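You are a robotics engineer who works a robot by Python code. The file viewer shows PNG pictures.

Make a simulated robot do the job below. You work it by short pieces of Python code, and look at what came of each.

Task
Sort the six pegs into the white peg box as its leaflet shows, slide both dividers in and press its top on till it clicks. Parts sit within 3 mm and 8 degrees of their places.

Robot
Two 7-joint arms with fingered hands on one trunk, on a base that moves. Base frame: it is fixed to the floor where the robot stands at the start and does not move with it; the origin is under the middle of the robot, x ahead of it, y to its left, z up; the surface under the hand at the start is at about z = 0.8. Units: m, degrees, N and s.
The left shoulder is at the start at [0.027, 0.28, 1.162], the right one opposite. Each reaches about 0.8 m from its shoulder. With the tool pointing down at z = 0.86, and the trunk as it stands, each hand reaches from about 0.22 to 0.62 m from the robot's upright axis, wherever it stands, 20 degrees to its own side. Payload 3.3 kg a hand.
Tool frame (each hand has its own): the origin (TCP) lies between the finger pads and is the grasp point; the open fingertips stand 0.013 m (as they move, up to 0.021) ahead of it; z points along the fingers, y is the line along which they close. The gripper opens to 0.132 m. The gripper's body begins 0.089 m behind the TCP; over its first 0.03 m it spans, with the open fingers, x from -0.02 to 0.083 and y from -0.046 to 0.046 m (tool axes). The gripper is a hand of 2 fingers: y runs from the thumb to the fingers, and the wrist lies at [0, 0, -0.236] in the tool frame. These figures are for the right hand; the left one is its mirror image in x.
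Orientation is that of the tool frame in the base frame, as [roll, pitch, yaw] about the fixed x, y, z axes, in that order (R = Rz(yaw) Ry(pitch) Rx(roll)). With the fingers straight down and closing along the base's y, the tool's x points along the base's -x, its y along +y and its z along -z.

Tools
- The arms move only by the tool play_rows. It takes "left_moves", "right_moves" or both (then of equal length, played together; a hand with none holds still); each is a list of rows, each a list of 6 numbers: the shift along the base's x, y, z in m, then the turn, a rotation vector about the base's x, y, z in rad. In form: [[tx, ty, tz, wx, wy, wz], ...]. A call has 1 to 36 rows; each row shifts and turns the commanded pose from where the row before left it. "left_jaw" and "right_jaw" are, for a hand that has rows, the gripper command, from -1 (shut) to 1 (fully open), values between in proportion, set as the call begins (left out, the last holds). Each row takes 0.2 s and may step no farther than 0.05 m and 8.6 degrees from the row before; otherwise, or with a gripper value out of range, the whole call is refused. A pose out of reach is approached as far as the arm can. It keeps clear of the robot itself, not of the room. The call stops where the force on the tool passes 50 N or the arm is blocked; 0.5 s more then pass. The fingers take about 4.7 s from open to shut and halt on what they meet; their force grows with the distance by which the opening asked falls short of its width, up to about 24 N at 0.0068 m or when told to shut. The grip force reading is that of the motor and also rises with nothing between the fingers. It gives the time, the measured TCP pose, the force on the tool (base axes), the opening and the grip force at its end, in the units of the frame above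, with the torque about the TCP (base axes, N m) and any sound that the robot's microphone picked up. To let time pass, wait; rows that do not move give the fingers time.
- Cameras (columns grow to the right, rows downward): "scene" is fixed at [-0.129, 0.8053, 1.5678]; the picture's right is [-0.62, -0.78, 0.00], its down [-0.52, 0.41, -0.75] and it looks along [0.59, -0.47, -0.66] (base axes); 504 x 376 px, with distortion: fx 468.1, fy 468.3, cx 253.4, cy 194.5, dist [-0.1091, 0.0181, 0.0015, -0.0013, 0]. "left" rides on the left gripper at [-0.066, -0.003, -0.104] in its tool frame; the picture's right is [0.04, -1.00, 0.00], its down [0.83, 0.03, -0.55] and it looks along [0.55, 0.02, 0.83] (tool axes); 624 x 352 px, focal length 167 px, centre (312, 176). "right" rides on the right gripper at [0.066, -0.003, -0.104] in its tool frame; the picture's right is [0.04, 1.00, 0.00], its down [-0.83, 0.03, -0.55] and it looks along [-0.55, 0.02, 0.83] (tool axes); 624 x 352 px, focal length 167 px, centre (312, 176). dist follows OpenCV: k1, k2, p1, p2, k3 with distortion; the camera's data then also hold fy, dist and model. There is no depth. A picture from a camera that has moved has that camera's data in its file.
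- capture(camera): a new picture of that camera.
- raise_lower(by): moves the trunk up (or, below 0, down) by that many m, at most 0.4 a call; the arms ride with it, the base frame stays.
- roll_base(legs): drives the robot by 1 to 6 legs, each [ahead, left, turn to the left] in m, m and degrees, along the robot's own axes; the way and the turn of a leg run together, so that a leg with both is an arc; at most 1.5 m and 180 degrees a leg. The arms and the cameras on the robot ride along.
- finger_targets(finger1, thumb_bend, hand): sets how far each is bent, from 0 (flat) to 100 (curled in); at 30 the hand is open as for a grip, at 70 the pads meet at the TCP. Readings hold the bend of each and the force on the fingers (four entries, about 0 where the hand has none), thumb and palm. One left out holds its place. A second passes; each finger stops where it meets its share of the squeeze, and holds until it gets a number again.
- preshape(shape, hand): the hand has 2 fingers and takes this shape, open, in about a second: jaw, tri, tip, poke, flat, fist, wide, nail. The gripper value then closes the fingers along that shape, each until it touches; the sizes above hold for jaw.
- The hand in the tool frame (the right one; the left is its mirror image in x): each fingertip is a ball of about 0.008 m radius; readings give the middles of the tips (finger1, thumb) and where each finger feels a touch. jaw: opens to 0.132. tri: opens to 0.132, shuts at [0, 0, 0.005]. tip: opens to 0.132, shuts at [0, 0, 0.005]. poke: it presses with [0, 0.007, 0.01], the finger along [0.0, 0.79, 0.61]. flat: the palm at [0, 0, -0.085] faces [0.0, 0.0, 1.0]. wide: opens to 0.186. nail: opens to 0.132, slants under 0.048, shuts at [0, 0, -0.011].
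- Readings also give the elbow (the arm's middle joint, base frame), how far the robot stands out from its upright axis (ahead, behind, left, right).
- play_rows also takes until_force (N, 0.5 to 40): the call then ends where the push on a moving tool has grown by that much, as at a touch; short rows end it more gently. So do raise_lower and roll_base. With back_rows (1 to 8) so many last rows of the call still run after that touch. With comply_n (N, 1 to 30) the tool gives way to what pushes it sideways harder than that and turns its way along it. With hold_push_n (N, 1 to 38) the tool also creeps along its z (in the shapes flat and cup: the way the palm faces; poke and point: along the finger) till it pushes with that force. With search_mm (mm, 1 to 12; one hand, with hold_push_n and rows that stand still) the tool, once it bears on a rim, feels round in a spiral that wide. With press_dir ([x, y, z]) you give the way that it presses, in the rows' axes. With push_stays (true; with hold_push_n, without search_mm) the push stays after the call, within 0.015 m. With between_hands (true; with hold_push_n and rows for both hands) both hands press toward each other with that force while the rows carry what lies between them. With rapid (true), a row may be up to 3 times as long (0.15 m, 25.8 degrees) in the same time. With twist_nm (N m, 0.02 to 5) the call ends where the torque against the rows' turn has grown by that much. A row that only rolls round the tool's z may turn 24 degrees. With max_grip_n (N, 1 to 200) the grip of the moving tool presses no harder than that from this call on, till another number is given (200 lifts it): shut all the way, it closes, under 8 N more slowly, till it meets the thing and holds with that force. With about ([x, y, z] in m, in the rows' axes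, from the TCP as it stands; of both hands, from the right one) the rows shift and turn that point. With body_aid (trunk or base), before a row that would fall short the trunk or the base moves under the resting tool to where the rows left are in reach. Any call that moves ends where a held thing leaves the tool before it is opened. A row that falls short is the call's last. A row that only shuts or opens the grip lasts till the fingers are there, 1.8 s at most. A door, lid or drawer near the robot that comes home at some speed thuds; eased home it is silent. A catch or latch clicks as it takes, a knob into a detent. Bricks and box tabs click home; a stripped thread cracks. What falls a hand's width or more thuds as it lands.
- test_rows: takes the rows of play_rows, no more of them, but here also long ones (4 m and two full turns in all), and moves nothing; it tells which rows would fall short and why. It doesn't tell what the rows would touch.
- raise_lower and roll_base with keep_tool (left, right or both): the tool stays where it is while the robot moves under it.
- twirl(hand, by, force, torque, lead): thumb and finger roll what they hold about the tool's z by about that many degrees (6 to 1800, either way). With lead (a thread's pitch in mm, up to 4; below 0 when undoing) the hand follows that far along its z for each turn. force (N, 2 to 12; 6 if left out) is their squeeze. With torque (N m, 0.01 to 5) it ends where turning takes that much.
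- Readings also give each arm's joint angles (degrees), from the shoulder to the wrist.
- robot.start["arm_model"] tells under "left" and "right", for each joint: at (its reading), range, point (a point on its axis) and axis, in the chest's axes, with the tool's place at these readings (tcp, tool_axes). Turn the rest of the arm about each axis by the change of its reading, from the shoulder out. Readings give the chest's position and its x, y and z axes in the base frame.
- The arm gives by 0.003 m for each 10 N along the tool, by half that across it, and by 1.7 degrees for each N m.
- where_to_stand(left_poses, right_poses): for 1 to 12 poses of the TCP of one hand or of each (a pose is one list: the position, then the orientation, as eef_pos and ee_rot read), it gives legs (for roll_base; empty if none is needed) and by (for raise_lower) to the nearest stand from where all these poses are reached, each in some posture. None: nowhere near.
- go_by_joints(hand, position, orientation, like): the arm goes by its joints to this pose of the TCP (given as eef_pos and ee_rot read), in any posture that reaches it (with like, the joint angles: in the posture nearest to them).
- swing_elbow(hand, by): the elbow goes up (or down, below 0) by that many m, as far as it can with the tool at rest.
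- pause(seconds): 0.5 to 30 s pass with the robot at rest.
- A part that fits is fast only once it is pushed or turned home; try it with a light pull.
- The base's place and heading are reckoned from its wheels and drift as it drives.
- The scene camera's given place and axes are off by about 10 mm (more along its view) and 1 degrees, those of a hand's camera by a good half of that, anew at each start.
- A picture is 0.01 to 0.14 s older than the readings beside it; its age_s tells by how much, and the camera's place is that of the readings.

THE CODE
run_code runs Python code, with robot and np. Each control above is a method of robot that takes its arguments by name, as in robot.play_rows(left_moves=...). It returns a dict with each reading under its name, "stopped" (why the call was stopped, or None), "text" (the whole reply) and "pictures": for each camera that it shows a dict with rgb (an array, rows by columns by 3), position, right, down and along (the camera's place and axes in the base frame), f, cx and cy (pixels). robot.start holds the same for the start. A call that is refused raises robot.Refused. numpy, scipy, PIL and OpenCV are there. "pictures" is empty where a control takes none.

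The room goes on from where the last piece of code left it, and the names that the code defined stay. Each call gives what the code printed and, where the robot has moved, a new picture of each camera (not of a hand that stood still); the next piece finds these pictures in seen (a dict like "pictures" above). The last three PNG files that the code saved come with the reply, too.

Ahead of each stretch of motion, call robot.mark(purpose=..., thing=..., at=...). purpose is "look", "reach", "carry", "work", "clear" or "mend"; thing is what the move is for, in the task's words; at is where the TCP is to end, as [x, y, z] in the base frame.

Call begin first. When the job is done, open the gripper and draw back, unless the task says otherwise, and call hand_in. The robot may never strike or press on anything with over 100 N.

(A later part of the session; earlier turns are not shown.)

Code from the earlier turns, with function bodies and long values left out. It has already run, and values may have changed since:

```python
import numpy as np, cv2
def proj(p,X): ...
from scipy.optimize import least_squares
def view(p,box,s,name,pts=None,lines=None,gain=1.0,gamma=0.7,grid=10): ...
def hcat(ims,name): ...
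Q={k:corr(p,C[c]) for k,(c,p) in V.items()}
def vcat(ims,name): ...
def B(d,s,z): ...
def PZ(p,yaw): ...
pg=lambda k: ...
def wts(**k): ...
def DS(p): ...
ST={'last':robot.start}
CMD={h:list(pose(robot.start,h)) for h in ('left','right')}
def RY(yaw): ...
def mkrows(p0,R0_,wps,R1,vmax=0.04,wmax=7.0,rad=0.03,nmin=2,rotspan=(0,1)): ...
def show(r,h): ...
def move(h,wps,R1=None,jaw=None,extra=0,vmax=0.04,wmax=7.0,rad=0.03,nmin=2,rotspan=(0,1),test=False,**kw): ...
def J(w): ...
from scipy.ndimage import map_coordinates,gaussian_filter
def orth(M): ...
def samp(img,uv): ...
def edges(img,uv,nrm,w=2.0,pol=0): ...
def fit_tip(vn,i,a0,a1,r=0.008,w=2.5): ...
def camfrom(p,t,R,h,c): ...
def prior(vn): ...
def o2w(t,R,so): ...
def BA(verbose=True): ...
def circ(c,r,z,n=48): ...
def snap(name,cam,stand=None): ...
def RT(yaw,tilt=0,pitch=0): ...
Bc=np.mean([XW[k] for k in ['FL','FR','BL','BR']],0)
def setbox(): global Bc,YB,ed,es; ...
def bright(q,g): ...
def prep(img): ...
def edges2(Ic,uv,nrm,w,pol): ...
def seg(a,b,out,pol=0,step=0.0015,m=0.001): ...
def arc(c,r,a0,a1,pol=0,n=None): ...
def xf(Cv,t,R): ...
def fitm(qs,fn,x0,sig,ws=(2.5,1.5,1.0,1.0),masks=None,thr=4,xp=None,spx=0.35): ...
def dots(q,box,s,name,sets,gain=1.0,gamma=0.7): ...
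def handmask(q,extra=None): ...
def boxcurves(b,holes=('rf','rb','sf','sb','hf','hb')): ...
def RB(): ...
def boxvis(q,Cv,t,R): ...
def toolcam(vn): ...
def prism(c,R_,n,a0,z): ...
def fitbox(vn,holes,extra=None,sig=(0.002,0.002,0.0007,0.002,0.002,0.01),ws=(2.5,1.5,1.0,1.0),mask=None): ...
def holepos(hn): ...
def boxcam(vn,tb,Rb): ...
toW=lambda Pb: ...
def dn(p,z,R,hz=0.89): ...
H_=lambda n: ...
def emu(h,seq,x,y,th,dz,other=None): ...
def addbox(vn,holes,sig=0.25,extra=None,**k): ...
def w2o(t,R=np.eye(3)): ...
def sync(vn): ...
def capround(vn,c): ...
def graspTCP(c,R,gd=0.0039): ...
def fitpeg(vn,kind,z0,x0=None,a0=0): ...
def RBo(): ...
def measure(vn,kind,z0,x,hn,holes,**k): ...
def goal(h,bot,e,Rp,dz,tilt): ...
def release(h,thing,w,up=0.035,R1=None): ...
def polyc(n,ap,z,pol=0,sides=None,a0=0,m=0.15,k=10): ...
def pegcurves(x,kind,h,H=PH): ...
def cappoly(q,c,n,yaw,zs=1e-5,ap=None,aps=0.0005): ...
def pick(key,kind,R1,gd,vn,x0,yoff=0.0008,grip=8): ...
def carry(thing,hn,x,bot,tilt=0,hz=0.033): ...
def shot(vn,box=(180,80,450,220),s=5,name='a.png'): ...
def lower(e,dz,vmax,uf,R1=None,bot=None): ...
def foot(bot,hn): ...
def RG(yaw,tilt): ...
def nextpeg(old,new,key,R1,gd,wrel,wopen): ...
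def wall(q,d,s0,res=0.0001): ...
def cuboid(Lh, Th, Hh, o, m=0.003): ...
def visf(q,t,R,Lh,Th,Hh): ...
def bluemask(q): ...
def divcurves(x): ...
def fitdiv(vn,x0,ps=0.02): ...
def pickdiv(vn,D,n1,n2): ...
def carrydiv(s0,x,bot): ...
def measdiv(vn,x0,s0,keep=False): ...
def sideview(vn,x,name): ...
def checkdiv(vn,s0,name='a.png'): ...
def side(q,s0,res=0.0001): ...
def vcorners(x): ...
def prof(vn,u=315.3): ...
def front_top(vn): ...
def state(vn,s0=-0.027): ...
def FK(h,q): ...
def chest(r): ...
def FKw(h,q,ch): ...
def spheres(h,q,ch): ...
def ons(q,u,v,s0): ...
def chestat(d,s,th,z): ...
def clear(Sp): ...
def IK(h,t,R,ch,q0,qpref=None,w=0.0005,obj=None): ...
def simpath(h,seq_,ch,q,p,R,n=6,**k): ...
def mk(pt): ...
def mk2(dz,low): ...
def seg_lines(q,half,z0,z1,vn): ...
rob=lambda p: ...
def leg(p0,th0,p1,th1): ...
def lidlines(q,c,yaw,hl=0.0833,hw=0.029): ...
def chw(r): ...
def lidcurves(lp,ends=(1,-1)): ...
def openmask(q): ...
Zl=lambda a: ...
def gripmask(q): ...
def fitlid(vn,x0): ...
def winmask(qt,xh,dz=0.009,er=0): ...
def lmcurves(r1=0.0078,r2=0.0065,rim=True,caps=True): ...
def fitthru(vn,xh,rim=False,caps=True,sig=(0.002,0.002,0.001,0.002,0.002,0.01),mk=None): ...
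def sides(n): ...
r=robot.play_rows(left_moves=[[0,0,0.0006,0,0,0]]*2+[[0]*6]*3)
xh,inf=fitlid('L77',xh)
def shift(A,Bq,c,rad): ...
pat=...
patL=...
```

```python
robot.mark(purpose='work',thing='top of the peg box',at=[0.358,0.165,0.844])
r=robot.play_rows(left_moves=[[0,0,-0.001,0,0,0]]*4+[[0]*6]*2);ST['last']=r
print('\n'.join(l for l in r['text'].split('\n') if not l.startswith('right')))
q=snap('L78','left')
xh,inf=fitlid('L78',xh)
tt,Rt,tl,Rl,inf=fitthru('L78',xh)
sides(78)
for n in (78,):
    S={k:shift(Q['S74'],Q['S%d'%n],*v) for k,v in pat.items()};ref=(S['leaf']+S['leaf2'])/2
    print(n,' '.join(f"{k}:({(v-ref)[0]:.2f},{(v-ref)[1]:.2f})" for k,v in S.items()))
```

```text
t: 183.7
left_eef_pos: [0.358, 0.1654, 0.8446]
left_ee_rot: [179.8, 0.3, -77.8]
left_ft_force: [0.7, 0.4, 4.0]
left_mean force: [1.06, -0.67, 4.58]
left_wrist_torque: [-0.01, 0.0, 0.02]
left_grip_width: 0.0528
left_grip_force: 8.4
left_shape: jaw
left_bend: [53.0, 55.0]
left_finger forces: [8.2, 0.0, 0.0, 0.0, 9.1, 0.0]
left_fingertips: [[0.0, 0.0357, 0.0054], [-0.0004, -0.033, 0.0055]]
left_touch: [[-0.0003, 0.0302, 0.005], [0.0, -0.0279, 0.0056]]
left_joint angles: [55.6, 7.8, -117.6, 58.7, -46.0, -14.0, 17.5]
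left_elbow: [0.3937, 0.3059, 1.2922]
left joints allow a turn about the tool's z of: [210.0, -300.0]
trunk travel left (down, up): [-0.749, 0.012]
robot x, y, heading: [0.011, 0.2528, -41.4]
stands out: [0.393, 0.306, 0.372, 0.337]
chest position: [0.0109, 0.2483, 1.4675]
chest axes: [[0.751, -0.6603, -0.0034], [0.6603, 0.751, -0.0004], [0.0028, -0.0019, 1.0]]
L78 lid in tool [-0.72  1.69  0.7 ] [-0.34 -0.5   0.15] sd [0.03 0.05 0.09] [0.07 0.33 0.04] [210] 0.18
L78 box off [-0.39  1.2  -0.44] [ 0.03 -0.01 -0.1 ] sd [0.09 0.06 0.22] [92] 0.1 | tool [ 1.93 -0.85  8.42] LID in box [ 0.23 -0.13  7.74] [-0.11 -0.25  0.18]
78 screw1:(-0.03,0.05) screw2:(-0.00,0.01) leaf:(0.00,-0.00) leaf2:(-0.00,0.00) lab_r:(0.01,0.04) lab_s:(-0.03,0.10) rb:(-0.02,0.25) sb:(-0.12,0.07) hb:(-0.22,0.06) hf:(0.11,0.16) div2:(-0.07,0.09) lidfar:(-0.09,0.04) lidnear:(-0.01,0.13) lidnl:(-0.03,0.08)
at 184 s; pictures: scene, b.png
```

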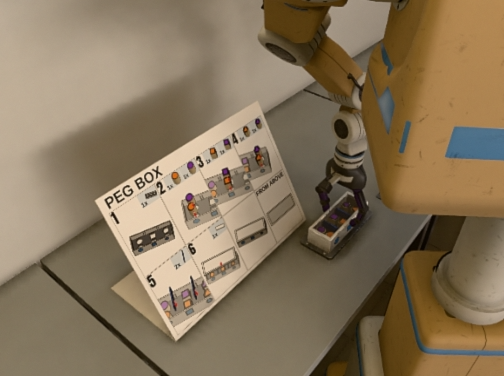

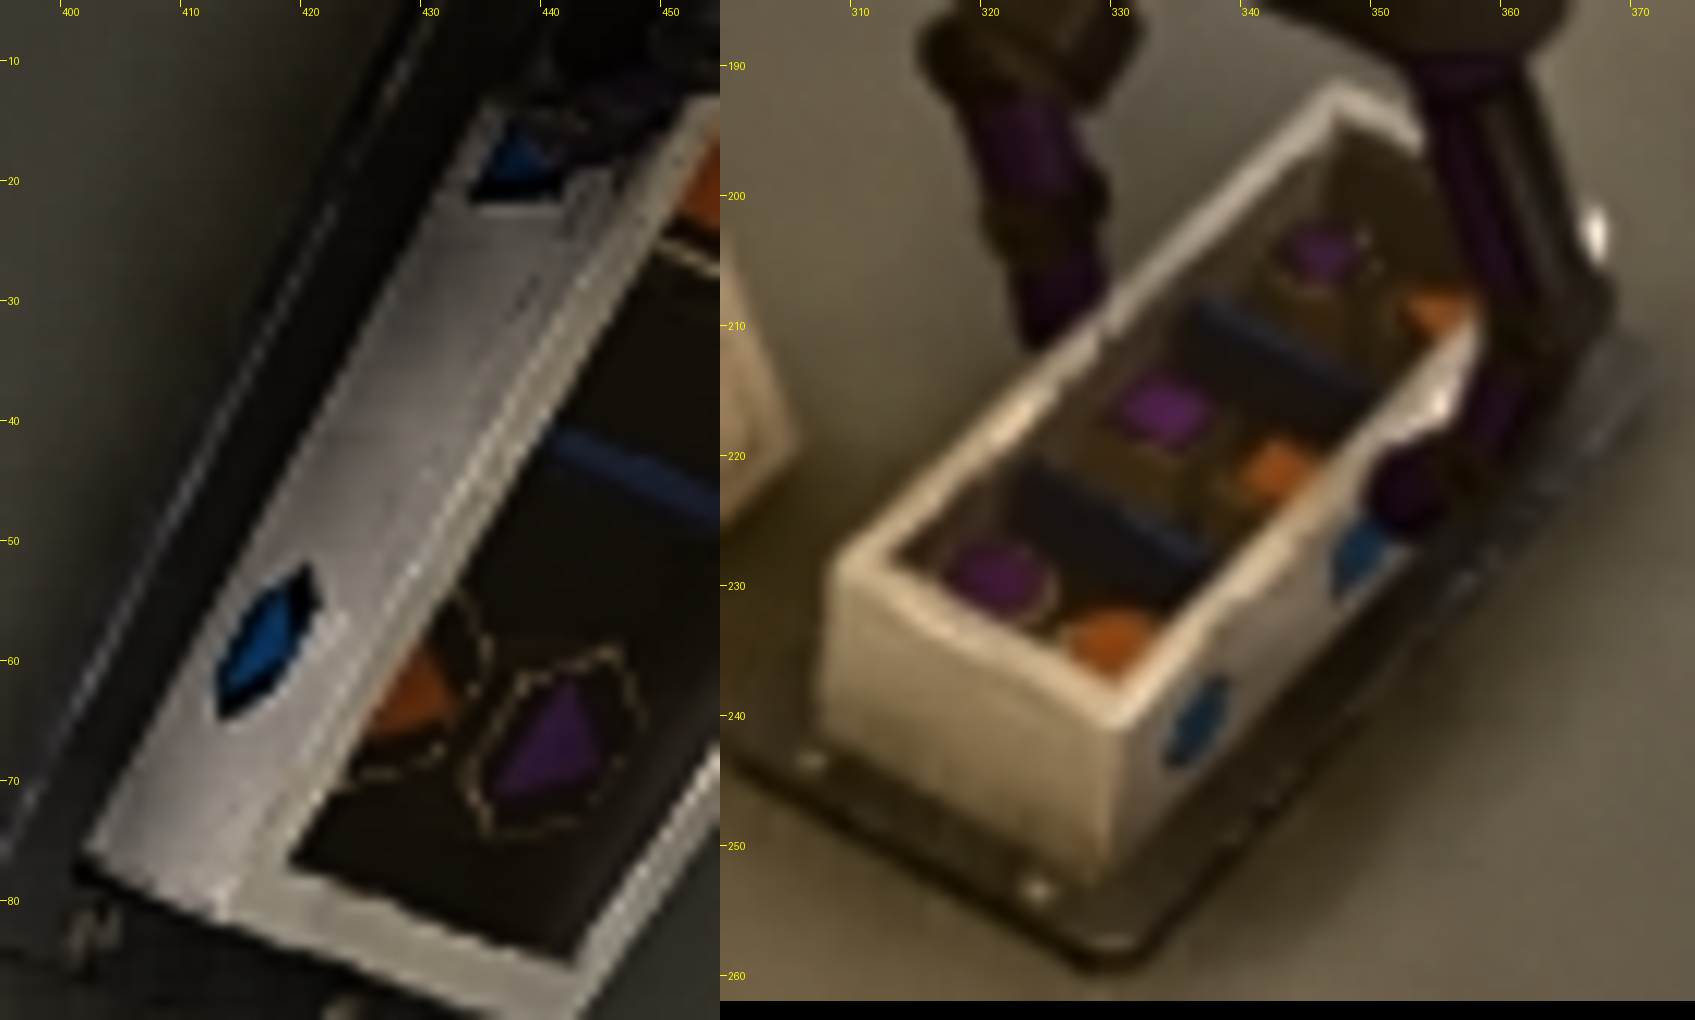

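```python
sync('L78')
p0=CMD['left'][0].copy();ge=w2o(B(-0.015,0.02,0.985))[0]
robot.mark(purpose='clear',thing='top of the peg box',at=ge.tolist())
r=move('left',[p0],jaw=J(0.078),nmin=1)
assert r['left_grip_width']>0.068
rows=mkrows(p0,CMD['left'][1],[p0+[0,0,0.045],ge],CMD['left'][1],0.025,7.0,0.02,2,(0,1))
r=robot.play_rows(left_moves=rows,right_moves=[[0]*6]*len(rows),right_jaw=float(J(0.06)));ST['last']=r;CMD['left'][0]=ge
show(r,'left');print(r['right_grip_width'])
q=snap('L79','left')
view(q,(240,20,370,200),6,'a.png',grid=20)
qr=snap('R79','right');qs=snap('S79','scene')
hcat([view(qr,(380,0,510,100),7,None,grid=20,gamma=1.0),view(qs,(295,180,380,265),9,None,grid=20,gamma=1.0,gain=1.3)],'b.png')
view(qs,(0,0,504,376),2,'c.png',grid=0)
```

```text
t=185.3 stop=None pos=[0.3582 0.1654 0.845 ] err_mm=[ 0.4 -0.2  0.5] roterr=[ 0.26 -0.09  0.  ] F=[0.7, -0.5, -0.4] T=[-0.01, 0.02, 0.02] w=0.0789 gf=0.0 bend=[46.0, 47.0] ff=[0.1, 0.1, 0.1, 0.1, 0.0, 0.0] tips=[[-0.0001, 0.0478, 0.0055], [-0.0005, -0.0475, 0.0059]] q=[55.7, 7.8, -117.6, 58.9, -46.2, -14.1, 17.6] chest=[0.011, 0.2483, 1.4674]
   + left_mean force : [0.23, -0.13, 0.54]
   + right_mean force : [0.06, -0.28, -0.13]
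   + left joints allow a turn about the tool's z of : [210.0, -300.0]
t=187.4 stop=None pos=[0.338  0.181  0.9833] err_mm=[ 0.6 -0.3 -1.7] roterr=[0.   0.16 0.2 ] F=[-0.3, 0.1, -0.3] T=[0.01, 0.0, 0.0] w=0.0792 gf=0.1 bend=[46.0, 46.0] ff=[0.0, 0.0, 0.1, 0.0, 0.0, 0.1] tips=[[-0.0001, 0.0478, 0.0055], [-0.0005, -0.0475, 0.0059]] q=[71.2, 19.3, -108.7, 100.2, -68.2, -21.5, 43.1] chest=[0.0119, 0.2472, 1.4666]
   + left joints allow a turn about the tool's z of : [230.0, -130.0]
   + right joints allow a turn about the tool's z of : [60.0, -300.0]
0.06
at 187 s; pictures: scene, right, left, a.png, b.png, c.png
```

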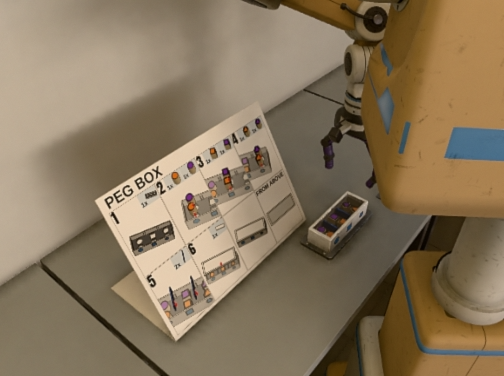

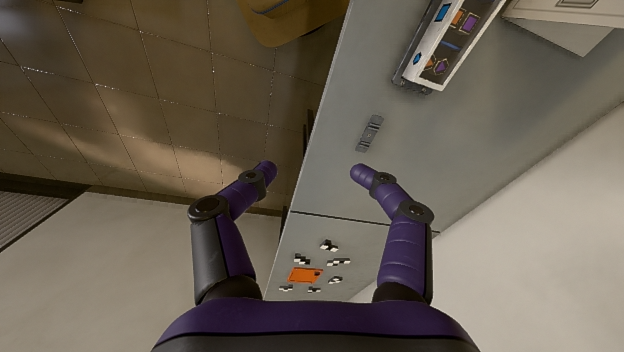

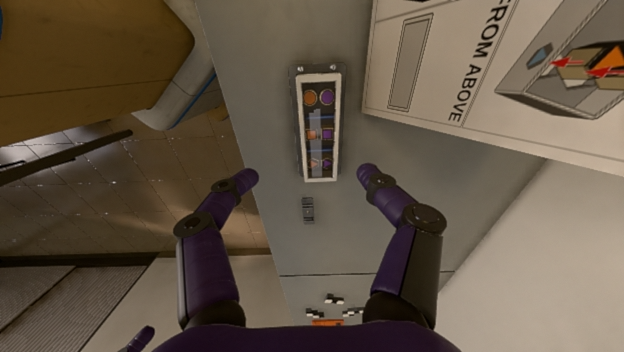

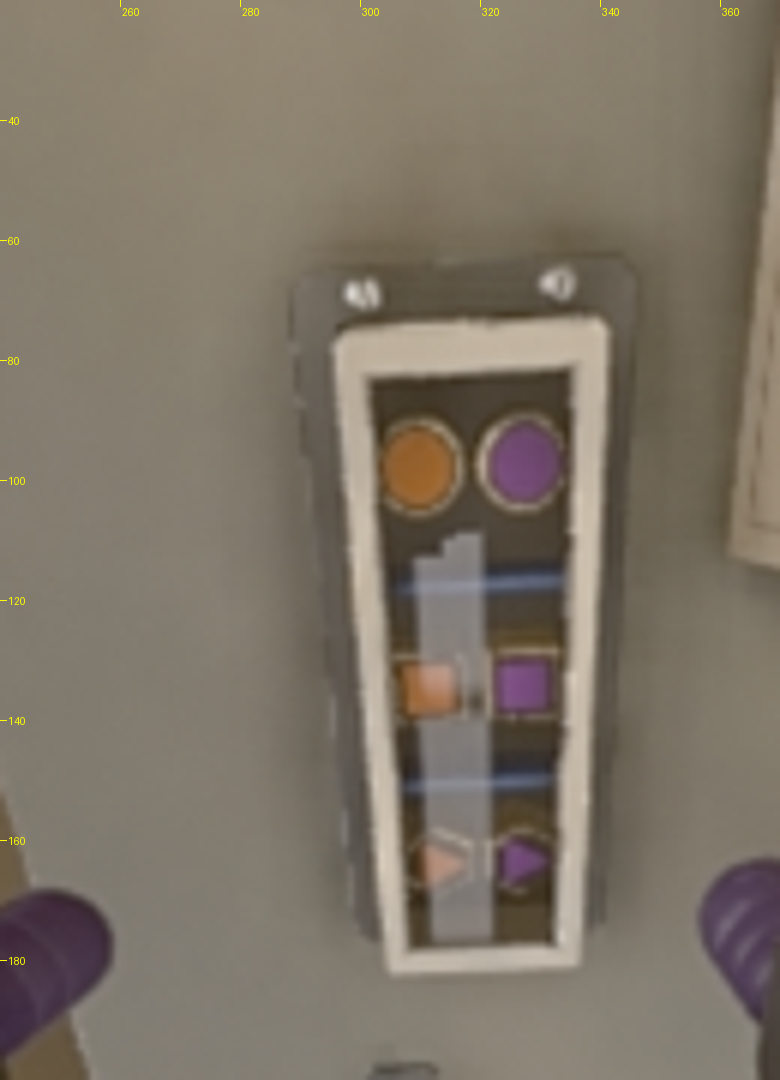

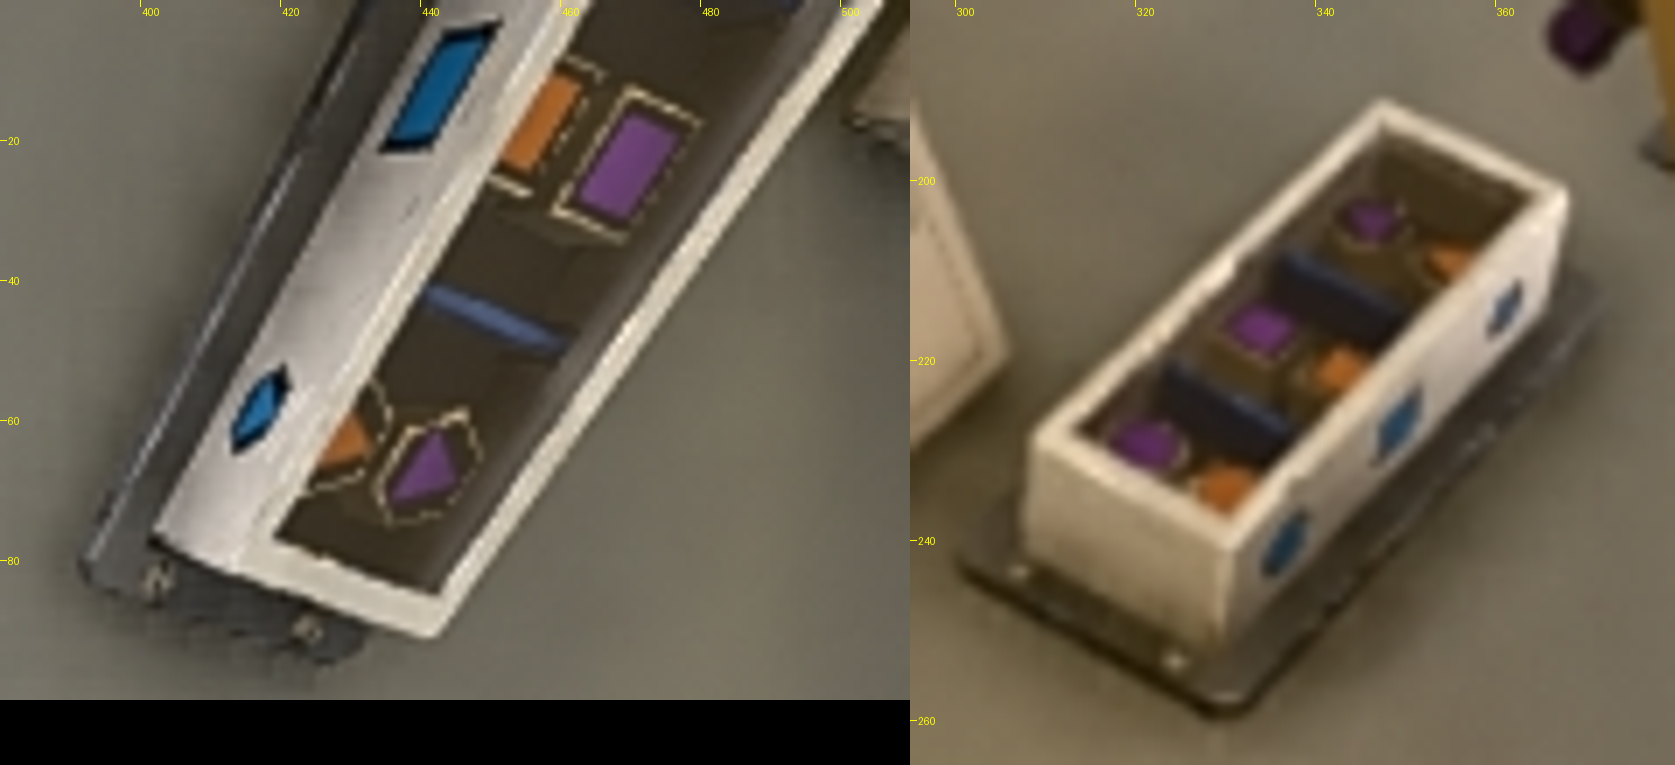

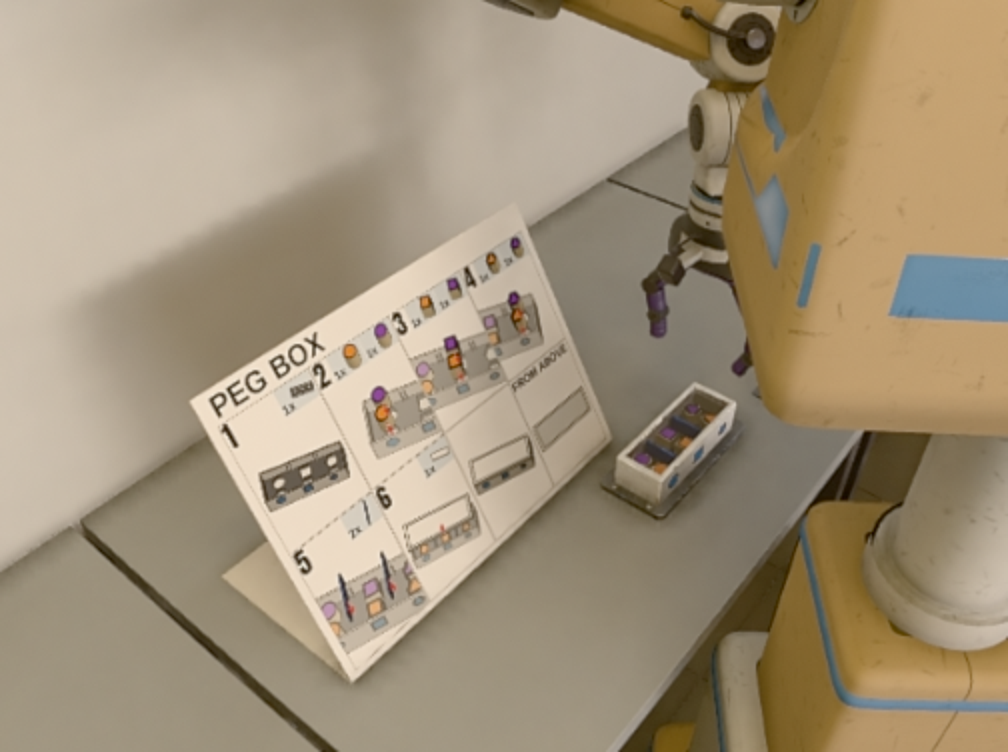

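Request:
hand_in()

```text
Handed in.
```

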